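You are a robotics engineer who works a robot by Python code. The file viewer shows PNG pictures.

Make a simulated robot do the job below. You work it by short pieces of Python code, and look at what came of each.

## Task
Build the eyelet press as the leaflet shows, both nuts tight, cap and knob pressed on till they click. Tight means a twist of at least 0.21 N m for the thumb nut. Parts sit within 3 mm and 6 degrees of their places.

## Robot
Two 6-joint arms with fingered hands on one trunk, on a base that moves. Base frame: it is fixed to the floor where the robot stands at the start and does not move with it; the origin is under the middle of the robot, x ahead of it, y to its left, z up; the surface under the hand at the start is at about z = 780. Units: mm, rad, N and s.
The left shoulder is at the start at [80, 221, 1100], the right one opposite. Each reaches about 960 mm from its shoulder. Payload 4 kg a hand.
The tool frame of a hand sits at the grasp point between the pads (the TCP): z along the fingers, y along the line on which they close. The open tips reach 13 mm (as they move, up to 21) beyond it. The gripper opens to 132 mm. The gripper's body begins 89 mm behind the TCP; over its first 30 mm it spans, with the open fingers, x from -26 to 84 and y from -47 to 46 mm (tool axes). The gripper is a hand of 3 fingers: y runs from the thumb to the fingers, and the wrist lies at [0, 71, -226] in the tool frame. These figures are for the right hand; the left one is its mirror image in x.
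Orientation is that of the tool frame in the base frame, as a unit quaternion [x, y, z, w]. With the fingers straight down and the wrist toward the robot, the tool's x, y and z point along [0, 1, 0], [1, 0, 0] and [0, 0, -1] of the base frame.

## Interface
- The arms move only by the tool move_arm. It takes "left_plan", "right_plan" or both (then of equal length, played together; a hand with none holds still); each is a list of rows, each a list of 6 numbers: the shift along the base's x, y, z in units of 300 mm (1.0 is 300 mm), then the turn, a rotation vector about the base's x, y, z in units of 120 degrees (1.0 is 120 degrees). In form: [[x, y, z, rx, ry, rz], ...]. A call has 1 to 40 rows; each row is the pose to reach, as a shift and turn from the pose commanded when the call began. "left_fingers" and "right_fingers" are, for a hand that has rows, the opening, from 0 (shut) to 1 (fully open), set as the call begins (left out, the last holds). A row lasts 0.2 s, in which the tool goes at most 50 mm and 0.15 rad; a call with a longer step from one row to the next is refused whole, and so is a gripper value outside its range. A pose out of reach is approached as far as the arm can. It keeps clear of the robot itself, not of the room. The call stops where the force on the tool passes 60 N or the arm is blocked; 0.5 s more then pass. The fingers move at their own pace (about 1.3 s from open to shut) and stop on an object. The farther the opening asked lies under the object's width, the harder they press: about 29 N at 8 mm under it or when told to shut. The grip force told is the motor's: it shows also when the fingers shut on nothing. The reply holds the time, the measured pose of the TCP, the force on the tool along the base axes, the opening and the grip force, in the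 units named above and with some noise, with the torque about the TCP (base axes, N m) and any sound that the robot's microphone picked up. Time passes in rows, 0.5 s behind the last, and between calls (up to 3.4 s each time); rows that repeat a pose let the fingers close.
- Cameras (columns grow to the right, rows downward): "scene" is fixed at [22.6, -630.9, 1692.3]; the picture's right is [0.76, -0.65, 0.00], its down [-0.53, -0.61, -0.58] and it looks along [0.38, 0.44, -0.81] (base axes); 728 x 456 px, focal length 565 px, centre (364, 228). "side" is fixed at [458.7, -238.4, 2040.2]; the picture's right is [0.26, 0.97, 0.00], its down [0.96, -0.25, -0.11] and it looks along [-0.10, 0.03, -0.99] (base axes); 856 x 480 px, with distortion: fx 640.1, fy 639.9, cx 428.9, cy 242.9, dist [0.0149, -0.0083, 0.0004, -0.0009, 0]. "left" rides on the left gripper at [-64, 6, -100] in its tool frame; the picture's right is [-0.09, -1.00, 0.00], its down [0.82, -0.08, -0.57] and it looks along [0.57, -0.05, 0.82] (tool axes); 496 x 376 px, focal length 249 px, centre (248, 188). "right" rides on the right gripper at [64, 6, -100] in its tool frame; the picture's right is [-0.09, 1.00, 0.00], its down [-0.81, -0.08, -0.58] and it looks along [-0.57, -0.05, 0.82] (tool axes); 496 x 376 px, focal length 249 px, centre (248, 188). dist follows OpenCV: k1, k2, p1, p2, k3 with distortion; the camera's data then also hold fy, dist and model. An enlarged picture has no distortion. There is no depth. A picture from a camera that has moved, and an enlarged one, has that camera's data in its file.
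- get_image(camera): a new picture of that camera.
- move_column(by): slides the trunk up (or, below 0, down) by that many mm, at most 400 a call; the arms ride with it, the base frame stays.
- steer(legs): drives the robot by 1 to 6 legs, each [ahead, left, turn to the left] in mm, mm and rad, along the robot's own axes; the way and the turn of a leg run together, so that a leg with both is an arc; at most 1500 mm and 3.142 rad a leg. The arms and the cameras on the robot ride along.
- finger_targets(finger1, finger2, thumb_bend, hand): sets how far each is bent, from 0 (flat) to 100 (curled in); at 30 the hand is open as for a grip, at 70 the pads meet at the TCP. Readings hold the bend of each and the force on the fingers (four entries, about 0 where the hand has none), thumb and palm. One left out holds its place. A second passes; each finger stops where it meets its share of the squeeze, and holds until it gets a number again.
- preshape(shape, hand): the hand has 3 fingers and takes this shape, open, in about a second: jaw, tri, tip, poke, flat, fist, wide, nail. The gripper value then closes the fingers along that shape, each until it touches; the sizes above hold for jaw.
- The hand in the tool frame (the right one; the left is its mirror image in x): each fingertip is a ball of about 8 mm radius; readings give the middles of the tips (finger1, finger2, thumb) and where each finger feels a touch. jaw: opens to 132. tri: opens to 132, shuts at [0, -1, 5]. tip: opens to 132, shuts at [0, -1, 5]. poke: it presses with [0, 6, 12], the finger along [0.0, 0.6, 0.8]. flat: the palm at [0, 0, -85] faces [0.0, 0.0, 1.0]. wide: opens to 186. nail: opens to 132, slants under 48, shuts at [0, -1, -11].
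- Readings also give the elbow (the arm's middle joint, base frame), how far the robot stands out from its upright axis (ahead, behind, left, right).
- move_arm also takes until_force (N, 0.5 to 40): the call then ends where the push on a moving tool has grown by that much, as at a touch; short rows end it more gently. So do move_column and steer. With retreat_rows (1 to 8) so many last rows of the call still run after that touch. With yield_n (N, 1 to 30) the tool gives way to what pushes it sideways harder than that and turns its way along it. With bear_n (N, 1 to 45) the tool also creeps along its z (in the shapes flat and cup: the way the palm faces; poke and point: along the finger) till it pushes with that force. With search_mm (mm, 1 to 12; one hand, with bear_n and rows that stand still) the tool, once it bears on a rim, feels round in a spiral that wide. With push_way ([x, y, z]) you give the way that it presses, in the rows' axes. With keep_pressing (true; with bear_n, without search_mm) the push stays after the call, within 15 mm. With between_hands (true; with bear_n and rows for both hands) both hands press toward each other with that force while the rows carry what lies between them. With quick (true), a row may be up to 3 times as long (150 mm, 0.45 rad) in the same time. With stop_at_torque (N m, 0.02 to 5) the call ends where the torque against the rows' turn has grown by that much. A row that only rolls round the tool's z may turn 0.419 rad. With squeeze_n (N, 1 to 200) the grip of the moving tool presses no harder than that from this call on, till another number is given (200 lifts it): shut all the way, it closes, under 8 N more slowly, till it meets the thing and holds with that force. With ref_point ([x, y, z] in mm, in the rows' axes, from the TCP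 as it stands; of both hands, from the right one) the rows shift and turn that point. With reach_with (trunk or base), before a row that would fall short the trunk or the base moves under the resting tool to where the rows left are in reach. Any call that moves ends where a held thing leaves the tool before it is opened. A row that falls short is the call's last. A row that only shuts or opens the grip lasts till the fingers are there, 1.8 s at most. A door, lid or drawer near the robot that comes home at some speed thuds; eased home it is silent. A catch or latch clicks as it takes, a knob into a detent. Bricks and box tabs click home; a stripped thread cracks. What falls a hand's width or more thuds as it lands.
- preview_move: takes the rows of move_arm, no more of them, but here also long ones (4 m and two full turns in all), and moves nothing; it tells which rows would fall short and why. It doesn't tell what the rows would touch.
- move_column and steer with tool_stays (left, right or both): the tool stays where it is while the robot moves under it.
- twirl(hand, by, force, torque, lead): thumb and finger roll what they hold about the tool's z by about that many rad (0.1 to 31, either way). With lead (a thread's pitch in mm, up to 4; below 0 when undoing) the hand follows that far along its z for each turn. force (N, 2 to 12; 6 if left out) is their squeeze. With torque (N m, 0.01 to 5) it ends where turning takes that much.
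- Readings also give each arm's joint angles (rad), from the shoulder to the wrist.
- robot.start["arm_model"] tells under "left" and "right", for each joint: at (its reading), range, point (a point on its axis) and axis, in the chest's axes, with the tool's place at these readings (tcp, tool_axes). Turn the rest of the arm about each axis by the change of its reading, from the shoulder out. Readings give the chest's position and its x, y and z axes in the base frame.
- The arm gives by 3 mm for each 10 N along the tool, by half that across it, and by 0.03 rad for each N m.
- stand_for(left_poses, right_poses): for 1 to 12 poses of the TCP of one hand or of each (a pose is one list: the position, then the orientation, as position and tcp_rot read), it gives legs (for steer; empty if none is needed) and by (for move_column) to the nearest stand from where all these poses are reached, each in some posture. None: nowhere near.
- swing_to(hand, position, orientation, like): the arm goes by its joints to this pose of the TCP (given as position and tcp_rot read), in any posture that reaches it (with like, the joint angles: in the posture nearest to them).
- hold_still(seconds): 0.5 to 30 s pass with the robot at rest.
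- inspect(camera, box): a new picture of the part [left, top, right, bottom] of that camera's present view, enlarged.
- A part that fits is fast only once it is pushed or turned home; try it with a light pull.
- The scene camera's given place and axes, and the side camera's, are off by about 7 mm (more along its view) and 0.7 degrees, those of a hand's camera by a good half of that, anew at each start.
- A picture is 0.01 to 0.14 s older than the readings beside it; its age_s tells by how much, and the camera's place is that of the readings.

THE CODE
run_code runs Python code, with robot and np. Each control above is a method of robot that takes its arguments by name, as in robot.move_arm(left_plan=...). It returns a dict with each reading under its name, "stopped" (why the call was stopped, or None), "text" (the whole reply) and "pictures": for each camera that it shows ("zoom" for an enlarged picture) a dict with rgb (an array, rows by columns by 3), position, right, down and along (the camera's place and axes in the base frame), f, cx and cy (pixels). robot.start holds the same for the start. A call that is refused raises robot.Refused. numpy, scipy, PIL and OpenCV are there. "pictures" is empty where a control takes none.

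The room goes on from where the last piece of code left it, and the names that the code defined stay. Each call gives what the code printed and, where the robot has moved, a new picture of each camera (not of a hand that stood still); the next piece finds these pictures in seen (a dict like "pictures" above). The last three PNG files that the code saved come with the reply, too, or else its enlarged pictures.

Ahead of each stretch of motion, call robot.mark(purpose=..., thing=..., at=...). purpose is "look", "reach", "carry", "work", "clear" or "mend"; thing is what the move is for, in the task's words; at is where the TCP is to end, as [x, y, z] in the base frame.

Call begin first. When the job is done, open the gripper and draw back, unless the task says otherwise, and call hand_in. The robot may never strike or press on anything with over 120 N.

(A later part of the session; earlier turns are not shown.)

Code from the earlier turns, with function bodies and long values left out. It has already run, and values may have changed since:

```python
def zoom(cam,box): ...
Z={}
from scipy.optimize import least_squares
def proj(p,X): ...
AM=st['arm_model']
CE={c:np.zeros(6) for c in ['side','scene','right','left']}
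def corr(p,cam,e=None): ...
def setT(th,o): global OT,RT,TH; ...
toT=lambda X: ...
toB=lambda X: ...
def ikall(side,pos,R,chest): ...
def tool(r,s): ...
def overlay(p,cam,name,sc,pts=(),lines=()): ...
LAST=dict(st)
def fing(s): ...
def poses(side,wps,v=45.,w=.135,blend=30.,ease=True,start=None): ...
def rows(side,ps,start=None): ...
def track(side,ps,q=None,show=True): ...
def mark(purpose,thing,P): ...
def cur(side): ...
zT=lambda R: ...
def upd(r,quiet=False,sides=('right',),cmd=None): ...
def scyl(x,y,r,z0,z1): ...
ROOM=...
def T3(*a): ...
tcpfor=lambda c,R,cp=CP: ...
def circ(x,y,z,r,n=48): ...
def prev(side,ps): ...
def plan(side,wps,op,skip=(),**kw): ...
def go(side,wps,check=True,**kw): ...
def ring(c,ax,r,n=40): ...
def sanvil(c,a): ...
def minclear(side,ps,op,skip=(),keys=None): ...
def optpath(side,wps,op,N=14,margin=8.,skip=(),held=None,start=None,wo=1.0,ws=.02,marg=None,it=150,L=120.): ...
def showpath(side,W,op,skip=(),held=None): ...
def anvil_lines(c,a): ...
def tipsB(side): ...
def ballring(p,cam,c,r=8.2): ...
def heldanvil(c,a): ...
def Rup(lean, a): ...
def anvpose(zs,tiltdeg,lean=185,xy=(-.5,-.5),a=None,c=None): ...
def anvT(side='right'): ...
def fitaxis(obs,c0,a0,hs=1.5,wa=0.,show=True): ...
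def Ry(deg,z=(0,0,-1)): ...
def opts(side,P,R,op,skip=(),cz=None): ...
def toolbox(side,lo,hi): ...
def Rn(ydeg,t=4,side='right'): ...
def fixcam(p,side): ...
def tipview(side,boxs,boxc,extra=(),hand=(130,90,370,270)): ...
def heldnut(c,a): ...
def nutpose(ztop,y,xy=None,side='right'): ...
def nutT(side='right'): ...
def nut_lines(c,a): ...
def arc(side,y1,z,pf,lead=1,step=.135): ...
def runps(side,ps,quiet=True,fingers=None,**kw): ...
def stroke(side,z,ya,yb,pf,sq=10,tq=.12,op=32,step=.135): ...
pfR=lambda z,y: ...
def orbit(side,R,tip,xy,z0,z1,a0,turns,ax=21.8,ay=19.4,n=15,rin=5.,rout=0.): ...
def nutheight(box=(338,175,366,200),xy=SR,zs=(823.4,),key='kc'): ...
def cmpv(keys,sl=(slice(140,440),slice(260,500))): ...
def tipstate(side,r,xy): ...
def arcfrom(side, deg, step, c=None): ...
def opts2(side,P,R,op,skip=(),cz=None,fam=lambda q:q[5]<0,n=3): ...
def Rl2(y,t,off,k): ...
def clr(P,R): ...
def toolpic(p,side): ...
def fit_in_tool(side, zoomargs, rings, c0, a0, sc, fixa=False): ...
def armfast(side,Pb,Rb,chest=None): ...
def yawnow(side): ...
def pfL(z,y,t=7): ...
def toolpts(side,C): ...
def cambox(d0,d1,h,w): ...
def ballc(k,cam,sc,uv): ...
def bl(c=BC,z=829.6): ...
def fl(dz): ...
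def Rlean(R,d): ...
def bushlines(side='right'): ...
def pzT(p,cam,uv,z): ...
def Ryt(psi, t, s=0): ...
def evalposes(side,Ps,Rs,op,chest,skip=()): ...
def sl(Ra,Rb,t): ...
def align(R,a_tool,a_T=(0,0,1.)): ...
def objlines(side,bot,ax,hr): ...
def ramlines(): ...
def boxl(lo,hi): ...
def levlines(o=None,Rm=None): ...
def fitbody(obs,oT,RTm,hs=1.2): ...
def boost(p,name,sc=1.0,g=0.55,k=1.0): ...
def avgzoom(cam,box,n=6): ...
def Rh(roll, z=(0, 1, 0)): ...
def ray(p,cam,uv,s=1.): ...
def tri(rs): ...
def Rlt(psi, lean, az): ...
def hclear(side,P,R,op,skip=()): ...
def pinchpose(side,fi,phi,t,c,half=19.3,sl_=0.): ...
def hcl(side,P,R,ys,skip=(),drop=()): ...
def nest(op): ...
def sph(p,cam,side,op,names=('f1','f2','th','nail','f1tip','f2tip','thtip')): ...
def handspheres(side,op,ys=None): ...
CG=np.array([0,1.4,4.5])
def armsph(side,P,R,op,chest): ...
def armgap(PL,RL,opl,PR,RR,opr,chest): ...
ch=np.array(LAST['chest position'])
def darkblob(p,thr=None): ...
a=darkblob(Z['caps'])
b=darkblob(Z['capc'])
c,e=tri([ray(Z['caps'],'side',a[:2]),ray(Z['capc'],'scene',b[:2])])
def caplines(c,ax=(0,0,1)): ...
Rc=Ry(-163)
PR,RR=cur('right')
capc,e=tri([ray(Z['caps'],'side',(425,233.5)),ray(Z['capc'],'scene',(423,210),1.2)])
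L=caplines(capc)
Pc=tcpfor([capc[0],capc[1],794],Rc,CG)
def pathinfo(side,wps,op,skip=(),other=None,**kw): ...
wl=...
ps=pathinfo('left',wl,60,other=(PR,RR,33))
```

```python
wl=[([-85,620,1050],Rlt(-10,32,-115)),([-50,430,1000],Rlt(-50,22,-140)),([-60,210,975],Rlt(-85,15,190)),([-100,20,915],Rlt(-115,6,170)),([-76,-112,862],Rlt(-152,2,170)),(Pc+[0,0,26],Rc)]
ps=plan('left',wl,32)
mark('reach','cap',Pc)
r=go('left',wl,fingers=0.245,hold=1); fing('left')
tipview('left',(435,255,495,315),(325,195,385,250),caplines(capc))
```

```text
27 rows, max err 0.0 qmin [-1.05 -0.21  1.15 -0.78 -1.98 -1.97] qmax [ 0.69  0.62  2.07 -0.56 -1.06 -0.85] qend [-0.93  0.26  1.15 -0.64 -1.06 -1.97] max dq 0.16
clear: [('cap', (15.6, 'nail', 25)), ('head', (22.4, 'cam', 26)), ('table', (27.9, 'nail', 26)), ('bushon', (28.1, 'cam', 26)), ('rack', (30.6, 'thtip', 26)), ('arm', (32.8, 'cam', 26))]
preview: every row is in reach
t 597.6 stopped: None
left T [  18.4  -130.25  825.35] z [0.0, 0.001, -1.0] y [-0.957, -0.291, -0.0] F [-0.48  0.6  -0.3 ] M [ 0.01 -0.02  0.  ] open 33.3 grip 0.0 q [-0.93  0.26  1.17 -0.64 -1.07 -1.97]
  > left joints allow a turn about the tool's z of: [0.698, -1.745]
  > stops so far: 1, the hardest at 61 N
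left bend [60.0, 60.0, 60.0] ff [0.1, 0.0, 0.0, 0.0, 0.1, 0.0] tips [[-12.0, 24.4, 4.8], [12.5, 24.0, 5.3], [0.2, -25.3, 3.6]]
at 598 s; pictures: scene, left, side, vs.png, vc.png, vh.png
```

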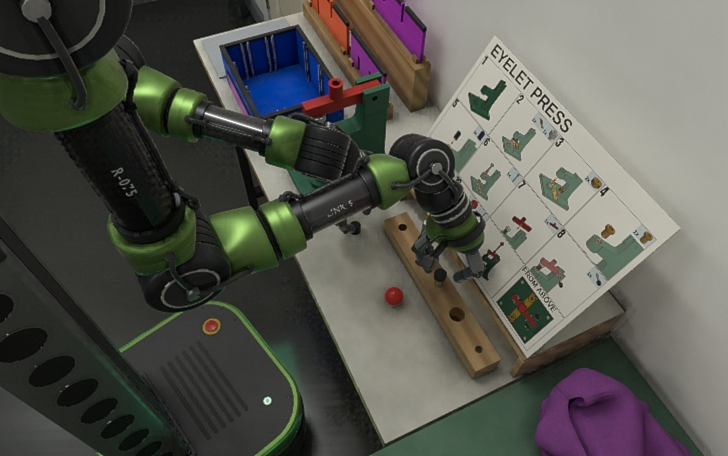

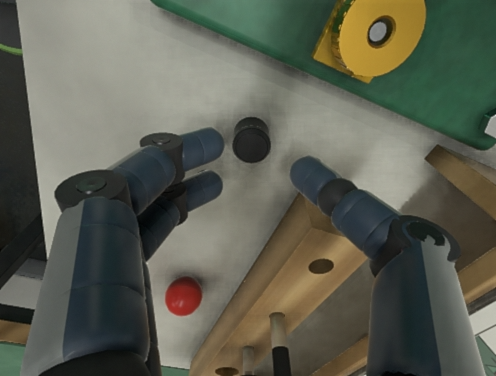

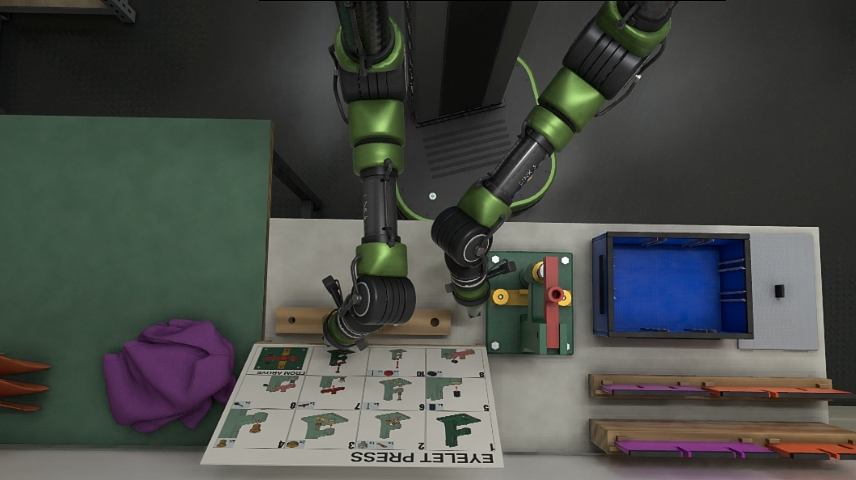

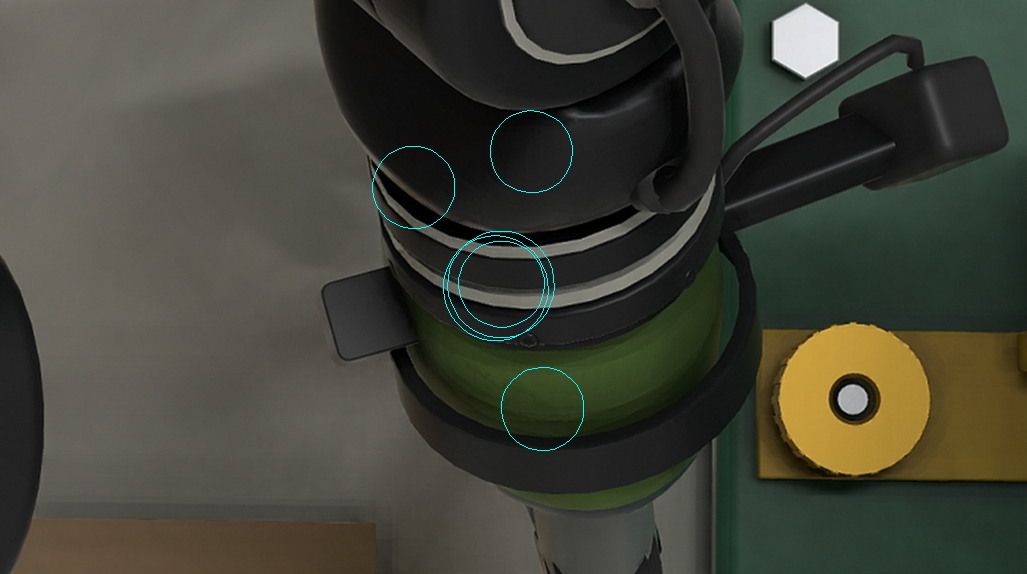

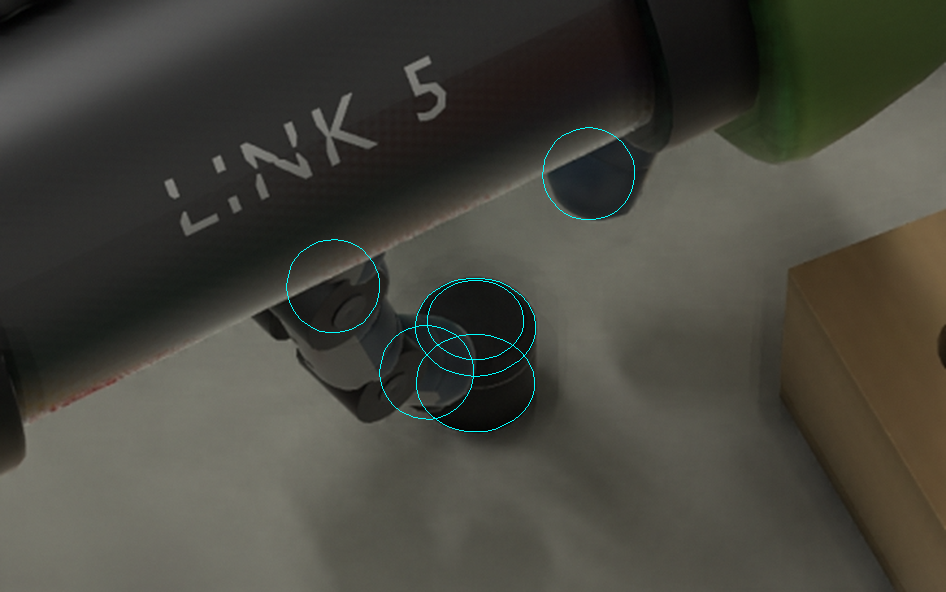

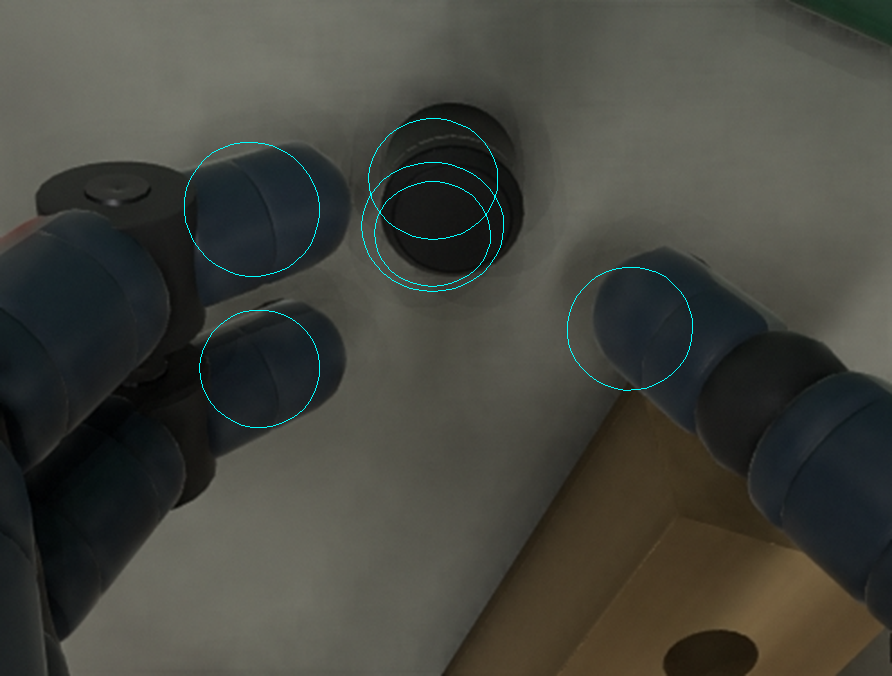

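```python
Z['L1']=fixcam(avgzoom('left',(248,0,496,188),4),'left'); boost(Z['L1'],'/tmp/l1.png',2.4,g=.75)
Z['L2']=fixcam(avgzoom('left',(140,188,390,376),4),'left'); boost(Z['L2'],'/tmp/l2.png',2.4,g=.75)
Z['S1']=avgzoom('side',(410,275,520,355),4); boost(Z['S1'],'/tmp/s1.png',1.6,g=.75)
print(CE['left'],CE['right'])
```

```text
[-0.  0. -0.  0.  0.  0.] [-0.01 -0.01 -0.   -1.34  3.86  4.41]
at 598 s; pictures: l1.png, l2.png, s1.png
```

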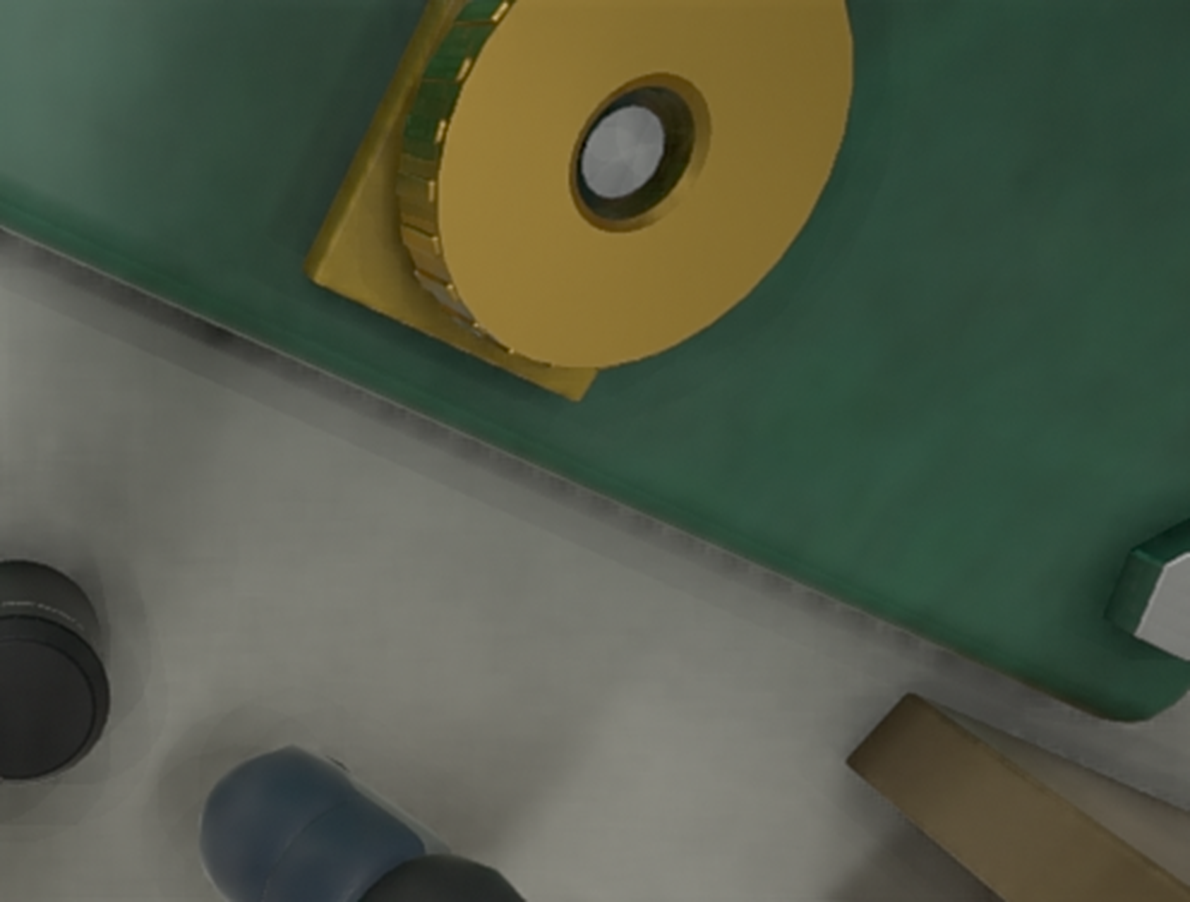

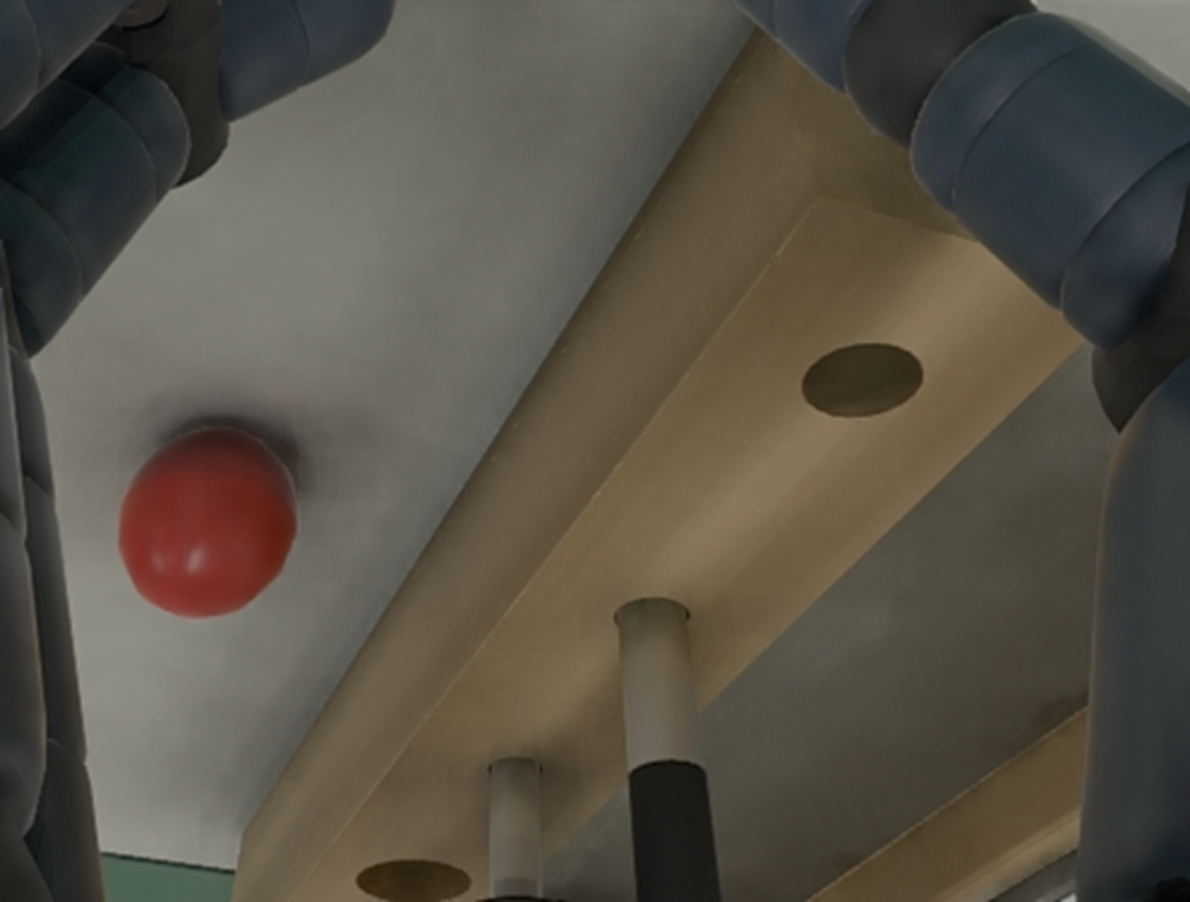

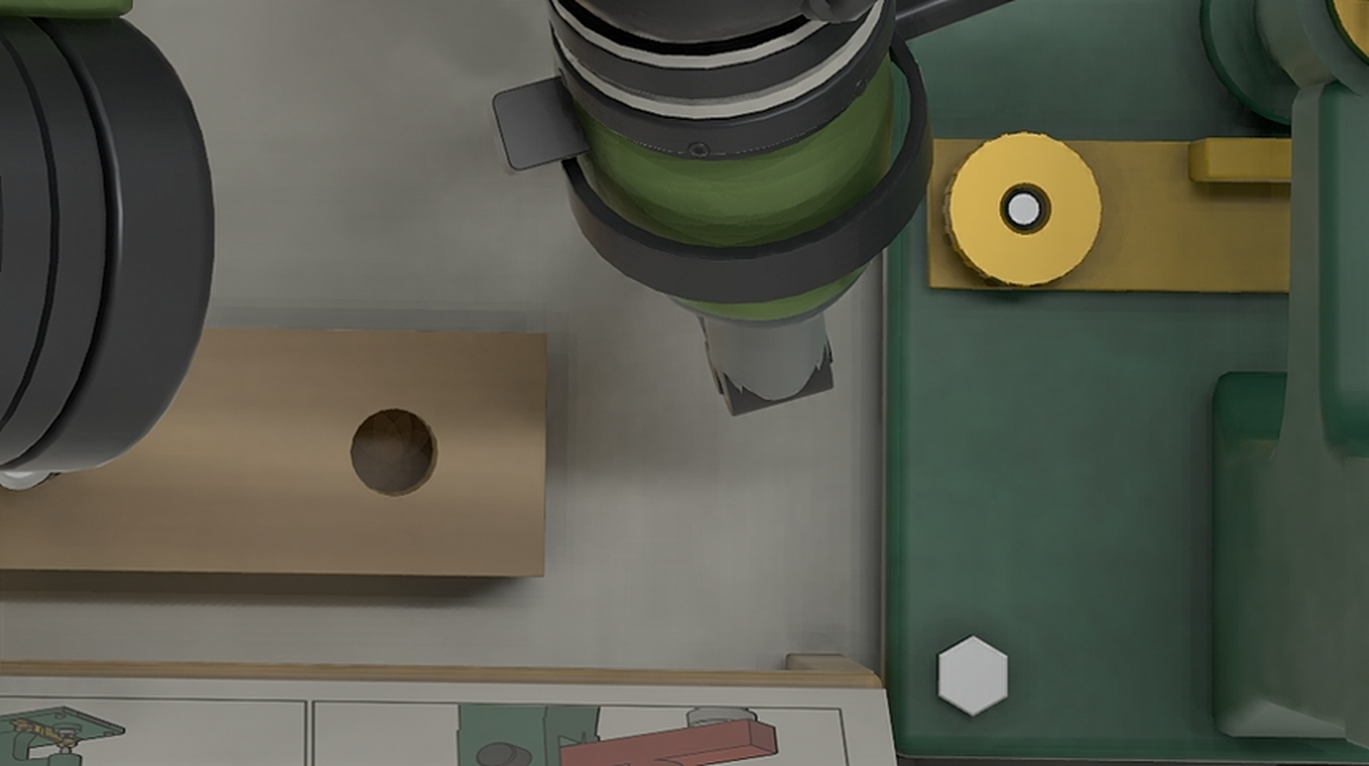

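```python
S1=lambda uv,z:pzT(Z['S1'],'side',(np.array(uv)+.5)/1.6-.5,z)
tb=toT(tipsB('left'))
def obsL(zn,zf):
    return [('L1',2.4,(640,152),S1((1025,209),zn),1),('L1',2.4,(580,401),S1((930,289),zf),1),('L1',2.4,(912,693),[130.4,-91.8,780.6],1),('L1',2.4,(848,762),[130.2,-103,780.6],1),
    ('L2',2.4,(208,522),[17.1,-297.2,794.2],.7),('L2',2.4,(820,195),S1((546,334),820.3),.7),('L2',2.4,(863,380),S1((394,452),820.3),1),('L2',2.4,(653,615),[90.8,-254.7,820.3],1),('L2',2.4,(516,768),[91,-319.5,820.3],1),
    ('vh',1.8,(452,218),capc,1.5),('vh',1.8,(282,203),tb[0],.4),('vh',1.8,(286,358),tb[1],.4),('vh',1.8,(657,313),tb[2],.4)]
def fL(x):
    o=list(x[:3]/.008*.25)+list(x[3:6]/4*.25)+[(x[6]-818)/3*.25,(x[7]-802)/2*.25]
    for k,sc,uv,X,w in obsL(x[6],x[7]):
        q=corr(Z[k],'left',x[:6]); U=(proj(q,toB(np.array(X,float)))+.5)*sc-.5; mm=np.linalg.norm(toB(np.array(X,float))-q['position'])/q['f']/sc
        o+=list((U-uv)*mm*w)
    return np.array(o)
s=least_squares(fL,np.r_[np.zeros(6),818,802],x_scale=[.01]*3+[3]*5); print(s.x.round(4).tolist(),s.fun[8:].round(1).tolist())
CE['left']=s.x[:6].copy()
overlay(Z['vh'],'left','/tmp/vh.png',1.8,lines=[ballring(Z['vh'],'left',c) for c in tipsB('left')]+caplines(capc))
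```

```text
[-0.0087, -0.0033, 0.0077, -2.876, 1.1738, 0.0647, 818.3786, 801.2207] [-0.1, 0.1, 0.1, -0.1, -0.1, -0.3, -0.2, -0.4, 0.3, -0.7, 0.3, 0.3, -0.2, 0.4, -0.1, 0.4, -0.2, 0.1, 0.4, 0.4, -0.2, -0.5, -0.1, -0.3, -0.2, -0.2]
at 598 s; pictures: vh.png
```

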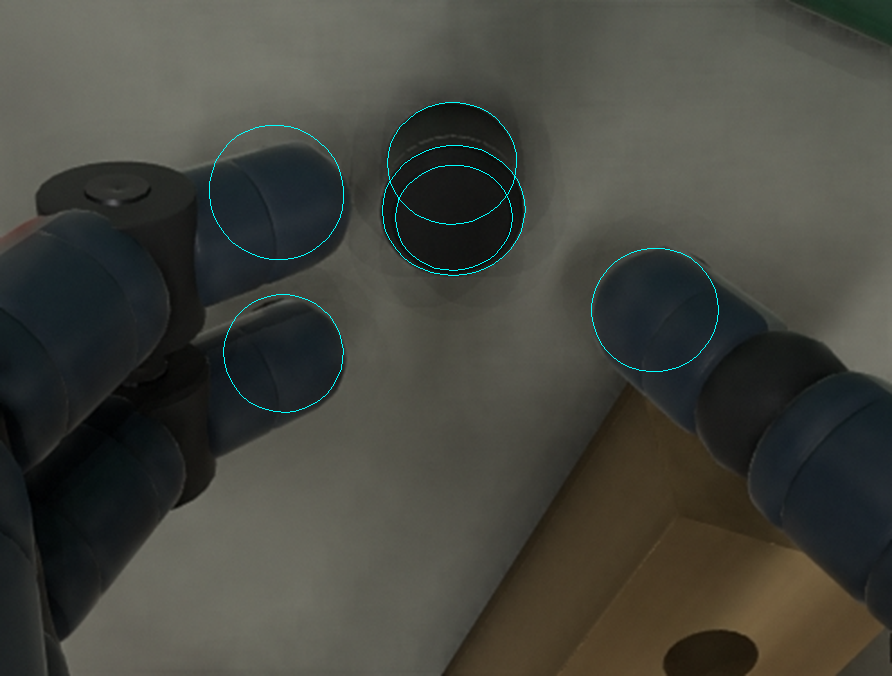

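```python
r=go('left',[(Pc+[0,0,0.3],Rc)],v=10,until_force=4)
tipview('left',None,(325,195,385,250),caplines(capc))
P,R=cur('left'); print('cap top in tool',R.T@(toB(capc)-toB(P)))
```

```text
t 599.2 stopped: None
left T [  17.43 -130.51  799.66] z [0.001, 0.001, -1.0] y [-0.957, -0.291, -0.001] F [-0.95  0.05  0.2 ] M [ 0.   -0.01 -0.01] open 33.3 grip 0.0 q [-0.93  0.28  1.06 -0.67 -1.   -1.91]
  > left joints allow a turn about the tool's z of: [0.698, -1.222]
  > stops so far: 1, the hardest at 61 N
cap top in tool [-0.38  0.8  -1.13]
at 599 s; pictures: scene, left, side, vc.png, vh.png
```

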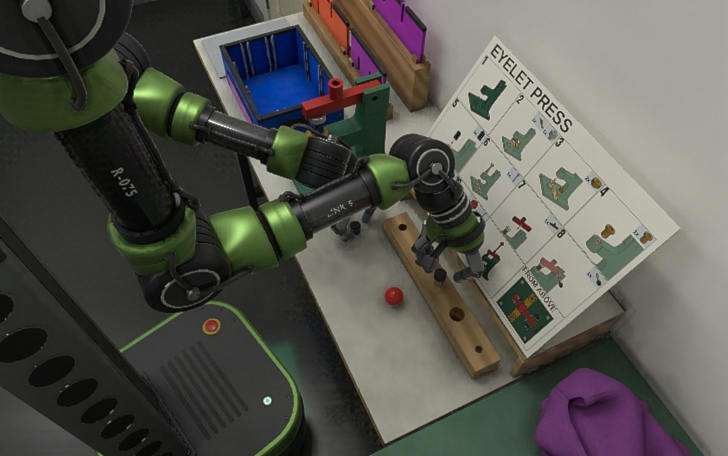

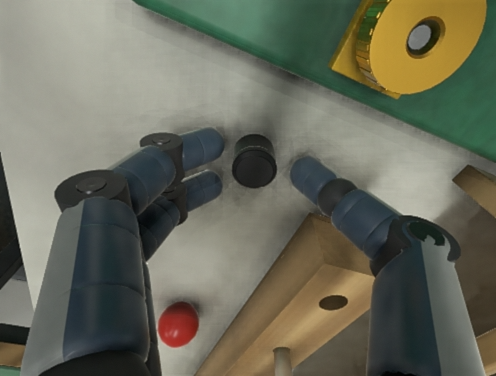

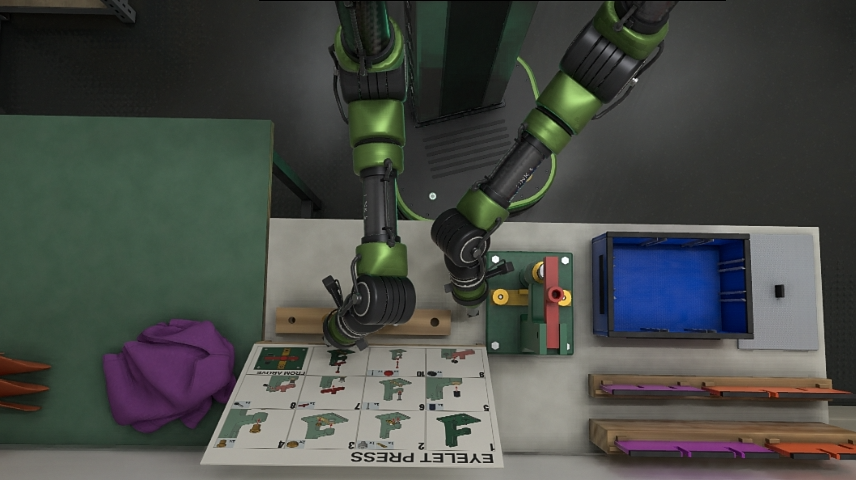

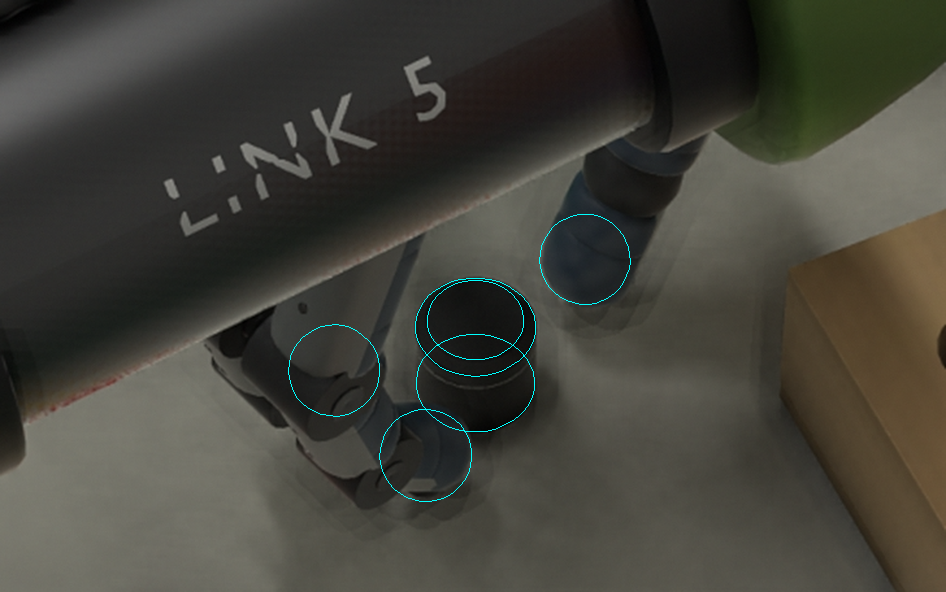

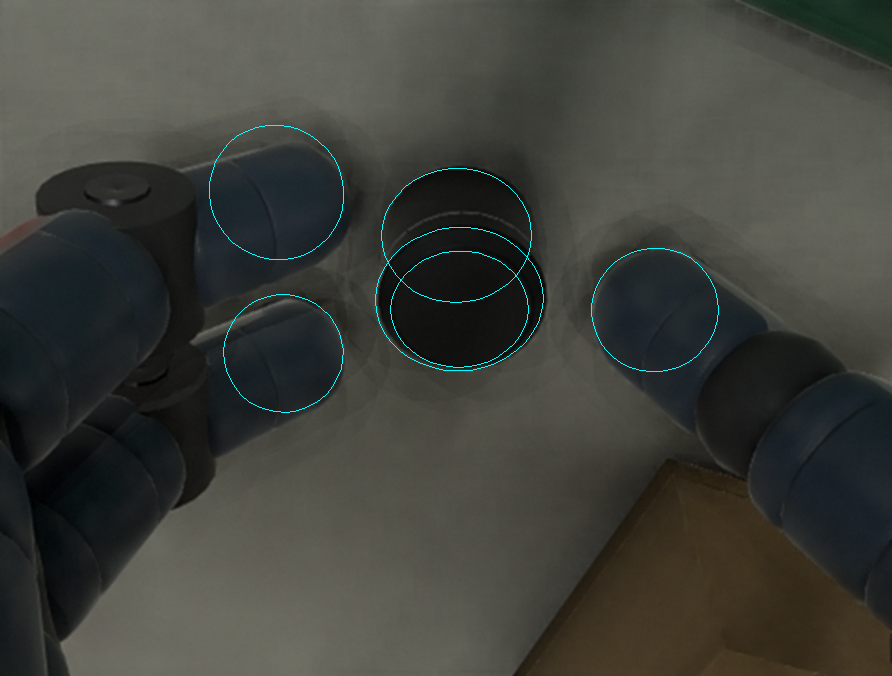

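```python
P,R=cur('left'); tg=(toB(P+[0.3,0,-1.3]),R)
rw=rows('left',[tg]*5)
r=upd(robot.move_arm(left_plan=rw,left_fingers=0.0,squeeze_n=14),False,('left',),{'left':tg}); fing('left')
tipview('left',None,(335,205,375,245),caplines(capc),hand=(190,115,320,215))
```

```text
t 600.9 stopped: None
left T [  17.99 -130.15  797.53] z [0.0, 0.0, -1.0] y [-0.957, -0.291, -0.001] F [-0.14 -0.25 -0.1 ] M [ 0.01 -0.03 -0.01] open 14.4 grip 11.3 q [-0.93  0.28  1.04 -0.68 -1.   -1.9 ]
  > left_mean force: [0.27, 0.04, 0.05]
  > left_touch: [[-8.4, 13.1, 3.6], [7.2, 12.6, 3.6], [-0.2, -6.1, 2.4]]
  > left joints allow a turn about the tool's z of: [0.698, -1.222]
  > stops so far: 1, the hardest at 61 N
left bend [65.0, 66.0, 67.0] ff [5.4, 4.0, 0.0, 0.0, 8.9, 0.1] tips [[-12.8, 16.9, 5.1], [11.7, 14.9, 3.2], [0.0, -12.3, 2.9]]
at 601 s; pictures: scene, left, side, vc.png, vh.png
```

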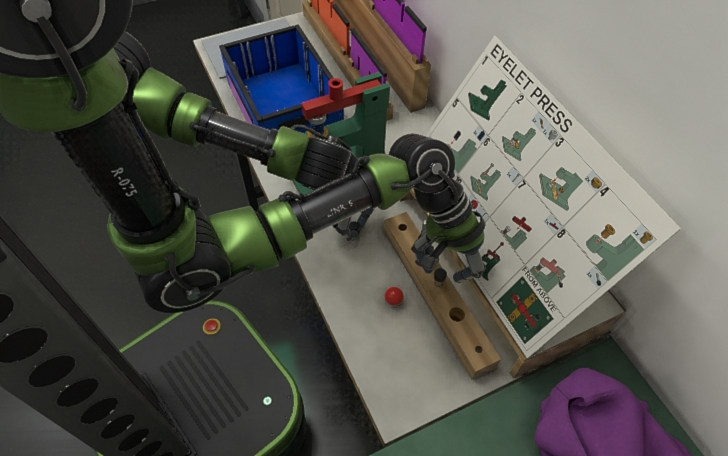

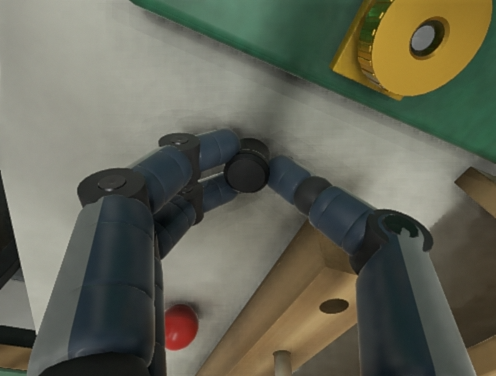

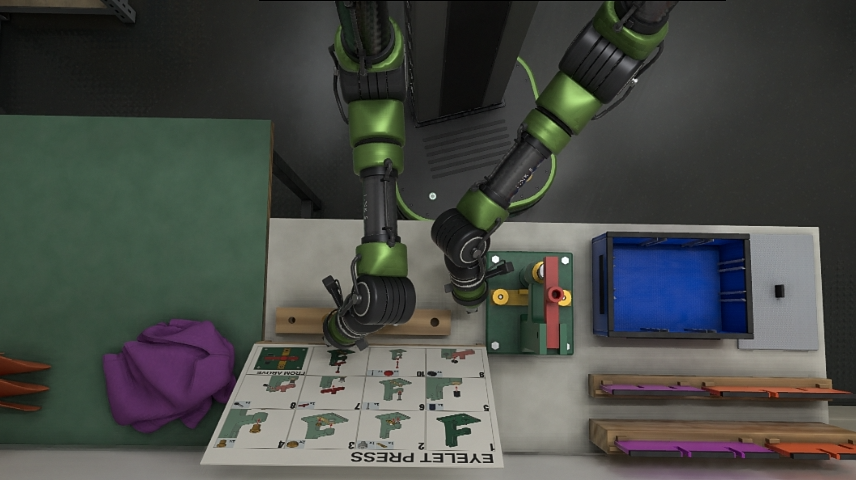

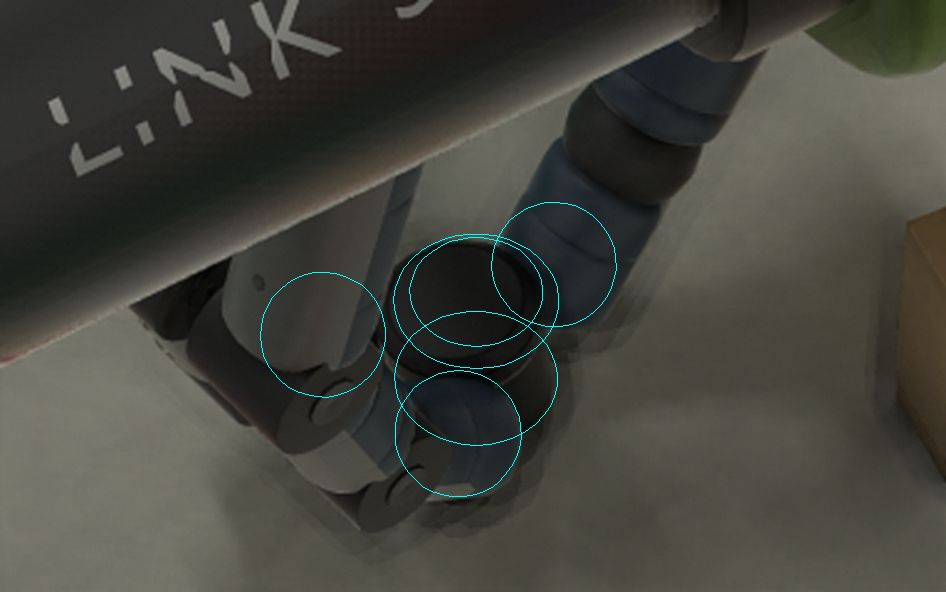

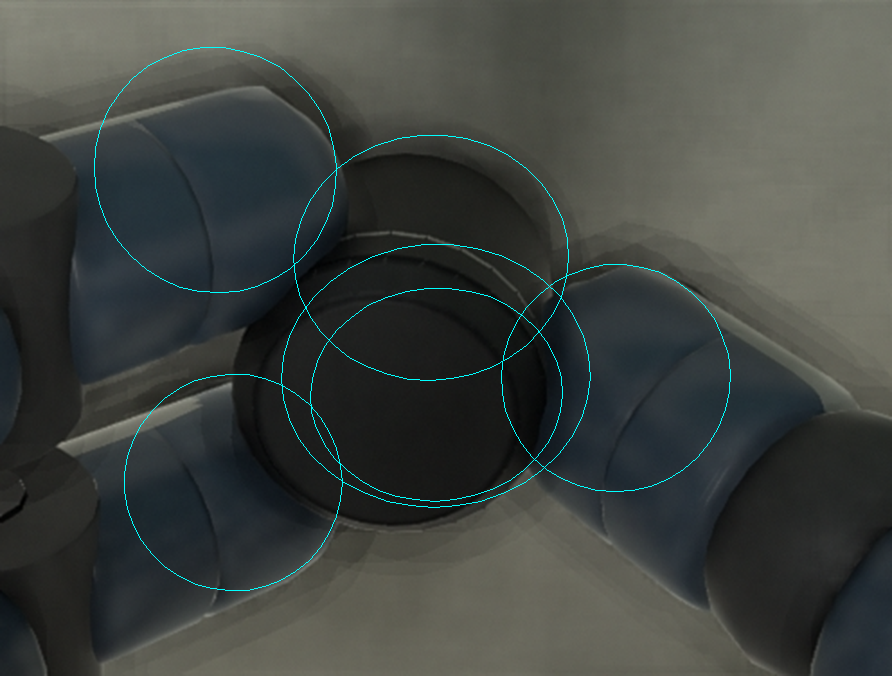

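```python
P,R=cur('left'); del ROOM['cap']
RL=Rlt(-110,90,90); print(zT(RL),RT.T@RL[:,1])
wl=[(P+[0,0,25],None),([-72,-112,875],Rlt(-152,3,170)),([-102,10,935],Rlt(-120,12,130)),([-40,120,985],Rlt(-110,50,100)),([70,115,1000],Rlt(-110,85,90)),([104.5,85,1000.6],RL)]
ps=pathinfo('left',wl,18,other=(PR,RR,33),blend=20); Q=track('left',ps); print(prev('left',ps))
print(np.round(evalposes('left',np.array([[104.5,30,1000.6]]),RL[None],18,ch),2).ravel())
```

```text
[-0. -1. -0.] [-0.34 -0.    0.94]
0 [  16. -129.  817.] q2 0.26 q6 1.05 spare 74 hand 20 arm 94 (37.1, 'wrist', 'fore')
1 [ -14. -123.  841.] q2 0.17 q6 1.18 spare 109 hand 38 arm 114 (31.8, 'wrist', 'fore')
2 [ -51. -116.  863.] q2 0.07 q6 1.32 spare 146 hand 54 arm 143 (30.8, 'wrist', 'fore')
3 [-76. -97. 883.] q2 -0.02 q6 1.43 spare 181 hand 46 arm 155 (46.0, 'wrist', 'fore')
4 [-83. -69. 896.] q2 -0.08 q6 1.48 spare 207 hand 29 arm 150 (75.0, 'wrist', 'fore')
5 [-89. -42. 910.] q2 -0.13 q6 1.54 spare 233 hand 31 arm 151 (105.2, 'wrist', 'fore')
6 [-96. -14. 923.] q2 -0.19 q6 1.58 spare 257 hand 44 arm 157 (136.2, 'wrist', 'fore')
7 [-99.  13. 936.] q2 -0.24 q6 1.59 spare 282 hand 60 arm 166 (173.6, 'wrist', 'fore')
8 [-88.  34. 946.] q2 -0.25 q6 1.52 spare 295 hand 56 arm 168 (222.4, 'wrist', 'fore')
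9 [-77.  54. 955.] q2 -0.25 q6 1.48 spare 299 hand 54 arm 178 (255.9, 'f2', 'fore')
10 [-66.  74. 964.] q2 -0.22 q6 1.48 spare 295 hand 53 arm 196 (277.5, 'f2', 'fore')
11 [-55.  94. 973.] q2 -0.18 q6 1.51 spare 283 hand 60 arm 219 (300.0, 'f2', 'fore')
12 [-43. 113. 982.] q2 -0.12 q6 1.55 spare 265 hand 66 arm 242 (313.7, 'upper', 'upper')
13 [-24. 119. 987.] q2 -0.04 q6 1.58 spare 233 hand 70 arm 228 (313.7, 'upper', 'upper')
14 [ -2. 118. 990.] q2 0.05 q6 1.60 spare 196 hand 69 arm 211 (313.7, 'upper', 'upper')
15 [ 21. 117. 993.] q2 0.14 q6 1.61 spare 157 hand 68 arm 195 (313.7, 'upper', 'upper')
16 [ 44. 116. 996.] q2 0.24 q6 1.60 spare 118 hand 64 arm 180 (313.7, 'upper', 'upper')
17 [ 68. 113. 999.] q2 0.34 q6 1.58 spare 78 hand 61 arm 156 (313.7, 'upper', 'upper')
18 [  93.   95. 1000.] q2 0.42 q6 1.53 spare 53 hand 57 arm 141 (306.4, 'nail', 'wrist')
19 [ 104.   85. 1001.] q2 0.46 q6 1.49 spare 42 hand 47 arm 130 (297.8, 'nail', 'wrist')
20 rows, max err 0.0 qmin [-1.04 -0.26  0.9  -0.7  -1.61 -2.22] qmax [ 0.14  0.46  2.1   0.92 -1.05 -1.59] qend [ 0.07  0.46  0.9   0.92 -1.49 -2.22] max dq 0.22
every row is in reach
[  0.4    0.99   1.43  54.26  -7.5  130.44]
at 601 s; pictures: scene, side
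```

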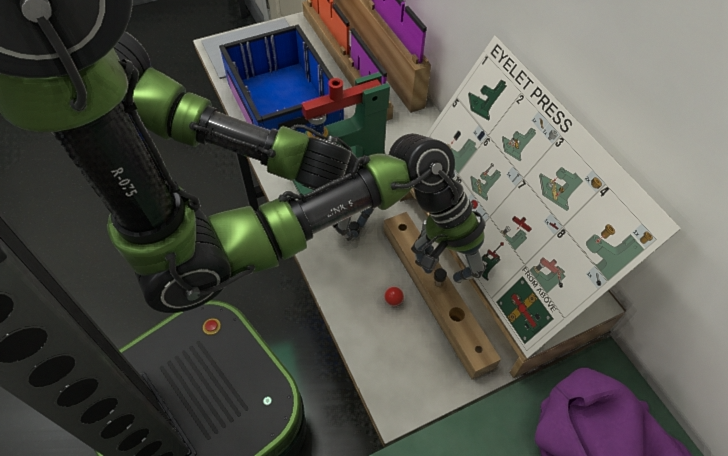

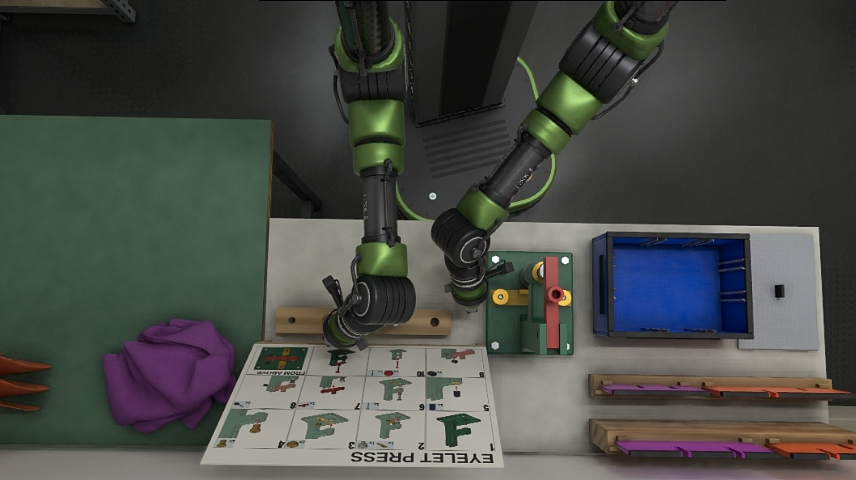

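```python
mark('carry','cap',[104.5,80,1000.6])
r=go('left',[(P+[-3,0,26],None)],v=14); fing('left')
Z['h']=fixcam(avgzoom('left',(190,115,320,215)),'left'); boost(Z['h'],'/tmp/h.png',1.8,k=1.6,g=.7)
```

```text
t 601.9 stopped: None
left T [  14.35 -131.07  824.06] z [0.0, 0.001, -1.0] y [-0.957, -0.291, -0.0] F [-0.25 -0.59  0.2 ] M [ 0.04  0.02 -0.04] open 13.8 grip 14.2 q [-0.94  0.25  1.18 -0.64 -1.07 -1.97]
  > left_touch: [[-7.9, 12.2, 3.3], [6.7, 12.0, 2.5], [0.0, -6.9, 1.7]]
  > left joints allow a turn about the tool's z of: [0.698, -1.745]
  > stops so far: 1, the hardest at 61 N
left bend [65.0, 67.0, 67.0] ff [6.8, 5.5, 0.0, 0.0, 11.4, 0.0] tips [[-12.0, 15.7, 4.6], [12.2, 13.9, 4.6], [-0.1, -12.6, 3.4]]
at 602 s; pictures: scene, left, side, h.png
```

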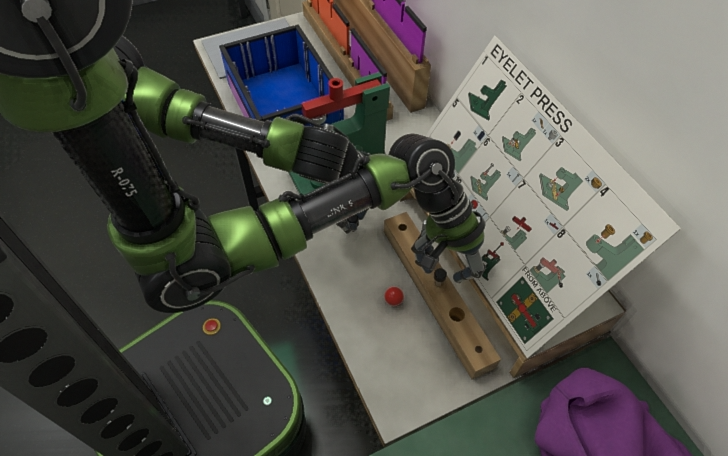

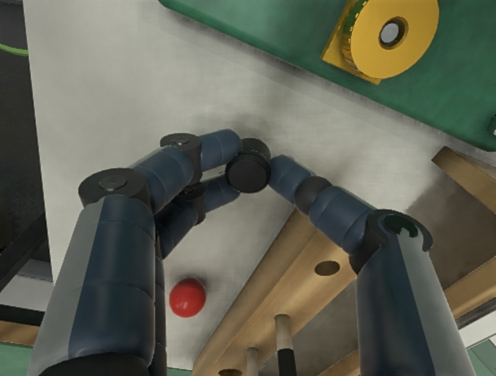

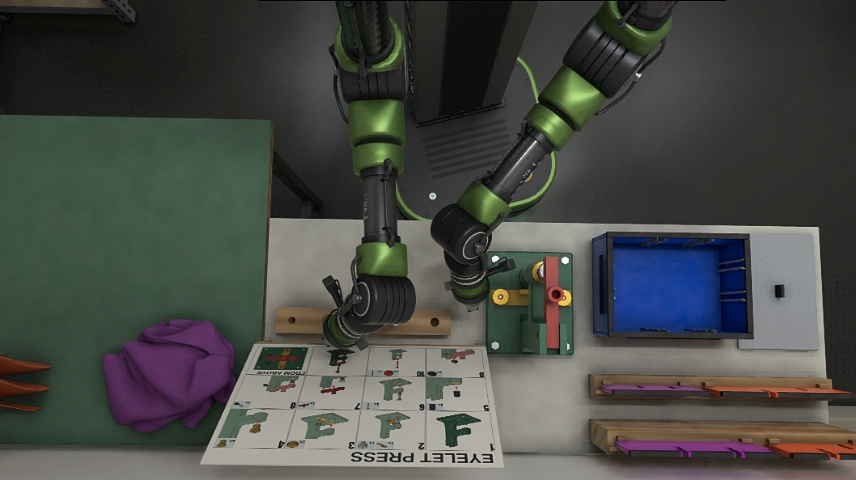

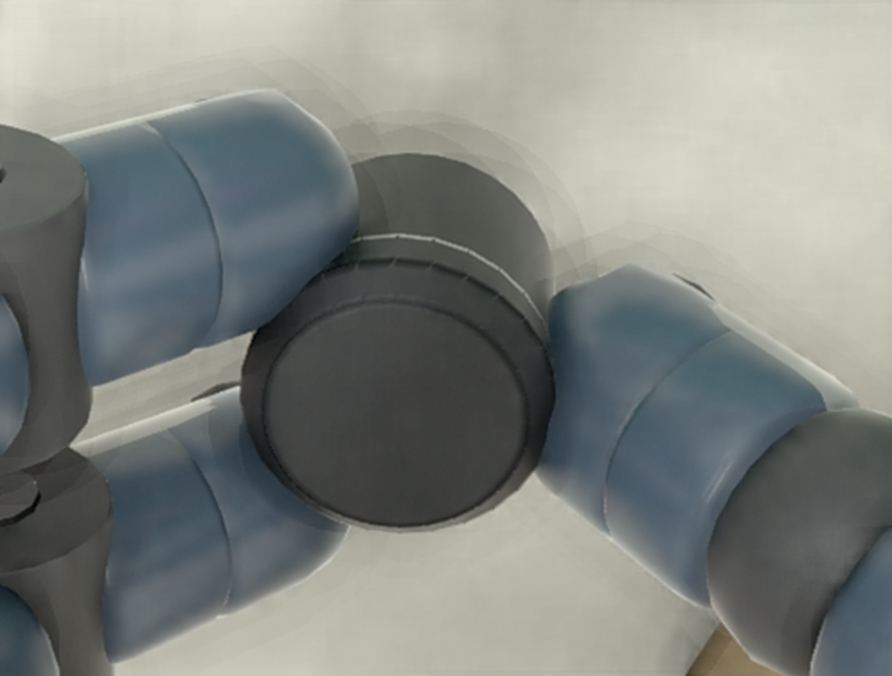

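```python
cap_c,cap_a=fit_in_tool('left',(190,115,320,215),[(0,8.7,[(265,400),(395,298),(527,420),(400,525),(300,332),(490,337),(495,490),(300,480)]),(-2.1,10.8,[(241,385),(390,258),(555,400),(470,277)]),(-19.8,10.8,[(408,153),(360,162),(470,168),(520,205),(548,250)])],[0,3,-2.5],[0,0,-1],1.8)
cap_m=cap_c-19.8*cap_a; print('mouth',cap_m)
RL=align(Rlt(-110,90,90),cap_a,(0,1,0))
PL=tcpfor([104.5,62,1000.6],RL,cap_m); print(PL,zT(RL))
wl=[([-72,-112,875],Rlt(-152,3,170)),([-102,10,935],Rlt(-120,12,130)),([-40,120,985],Rlt(-110,50,100)),([70,112,1000],Rlt(-110,85,90)),(PL,RL)]
ps=plan('left',wl,18,blend=25)
mark('carry','cap',PL)
r=go('left',wl,blend=25,hold=1); fing('left')
P,R=tool(LAST,'left'); L=caplines(toT(P+R@cap_c),RT.T@R@cap_a)
overlay(zoom('side',(545,305,615,365)),'side','/tmp/s.png',1.2,lines=L)
overlay(zoom('scene',(335,35,405,110)),'scene','/tmp/c.png',1.4,lines=L)
Z['h']=fixcam(avgzoom('left',(190,115,320,215)),'left'); overlay(Z['h'],'left','/tmp/h.png',1.8,lines=L)
```

```text
c [-1.06  3.69 -5.8 ] a [-0.044, 0.067, -0.997] rms px 1.7
mouth [-0.19  2.36 13.94]
[106.38  75.72 997.78] [-0.06 -1.    0.05]
20 rows, max err 0.0 qmin [-1.05 -0.26  0.71 -0.7  -1.61 -2.32] qmax [ 0.14  0.55  2.1   0.96 -1.13 -1.59] qend [ 0.05  0.55  0.71  0.96 -1.49 -2.32] max dq 0.23
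clear: [('head', (26.9, 'th', 4)), ('bushon', (31.0, 'th', 4)), ('lever', (36.0, 'palm', 4)), ('table', (36.4, 'nail', 0)), ('fork', (36.7, 'nail', 19)), ('springon', (37.7, 'th', 4))]
preview: every row is in reach
t 606.5 stopped: None
left T [106.18  75.43 998.84] z [-0.059, -0.997, 0.047] y [-0.338, 0.064, 0.939] F [ 0.31 -0.74 -0.4 ] M [0.02 0.01 0.03] open 13.9 grip 14.1 q [ 0.05  0.53  0.77  0.96 -1.5  -2.29]
  > left_touch: [[-8.1, 11.3, 2.7], [7.6, 10.0, 3.0], [-0.1, -7.4, 2.5]]
  > left joints allow a turn about the tool's z of: [0.698, -0.524]
  > stops so far: 1, the hardest at 61 N
left bend [66.0, 67.0, 67.0] ff [7.8, 6.1, 0.1, 0.0, 11.6, 0.0] tips [[-12.2, 15.0, 4.3], [12.2, 13.9, 4.6], [-0.2, -11.5, 3.3]]
at 607 s; pictures: scene, left, side, s.png, c.png, h.png
```

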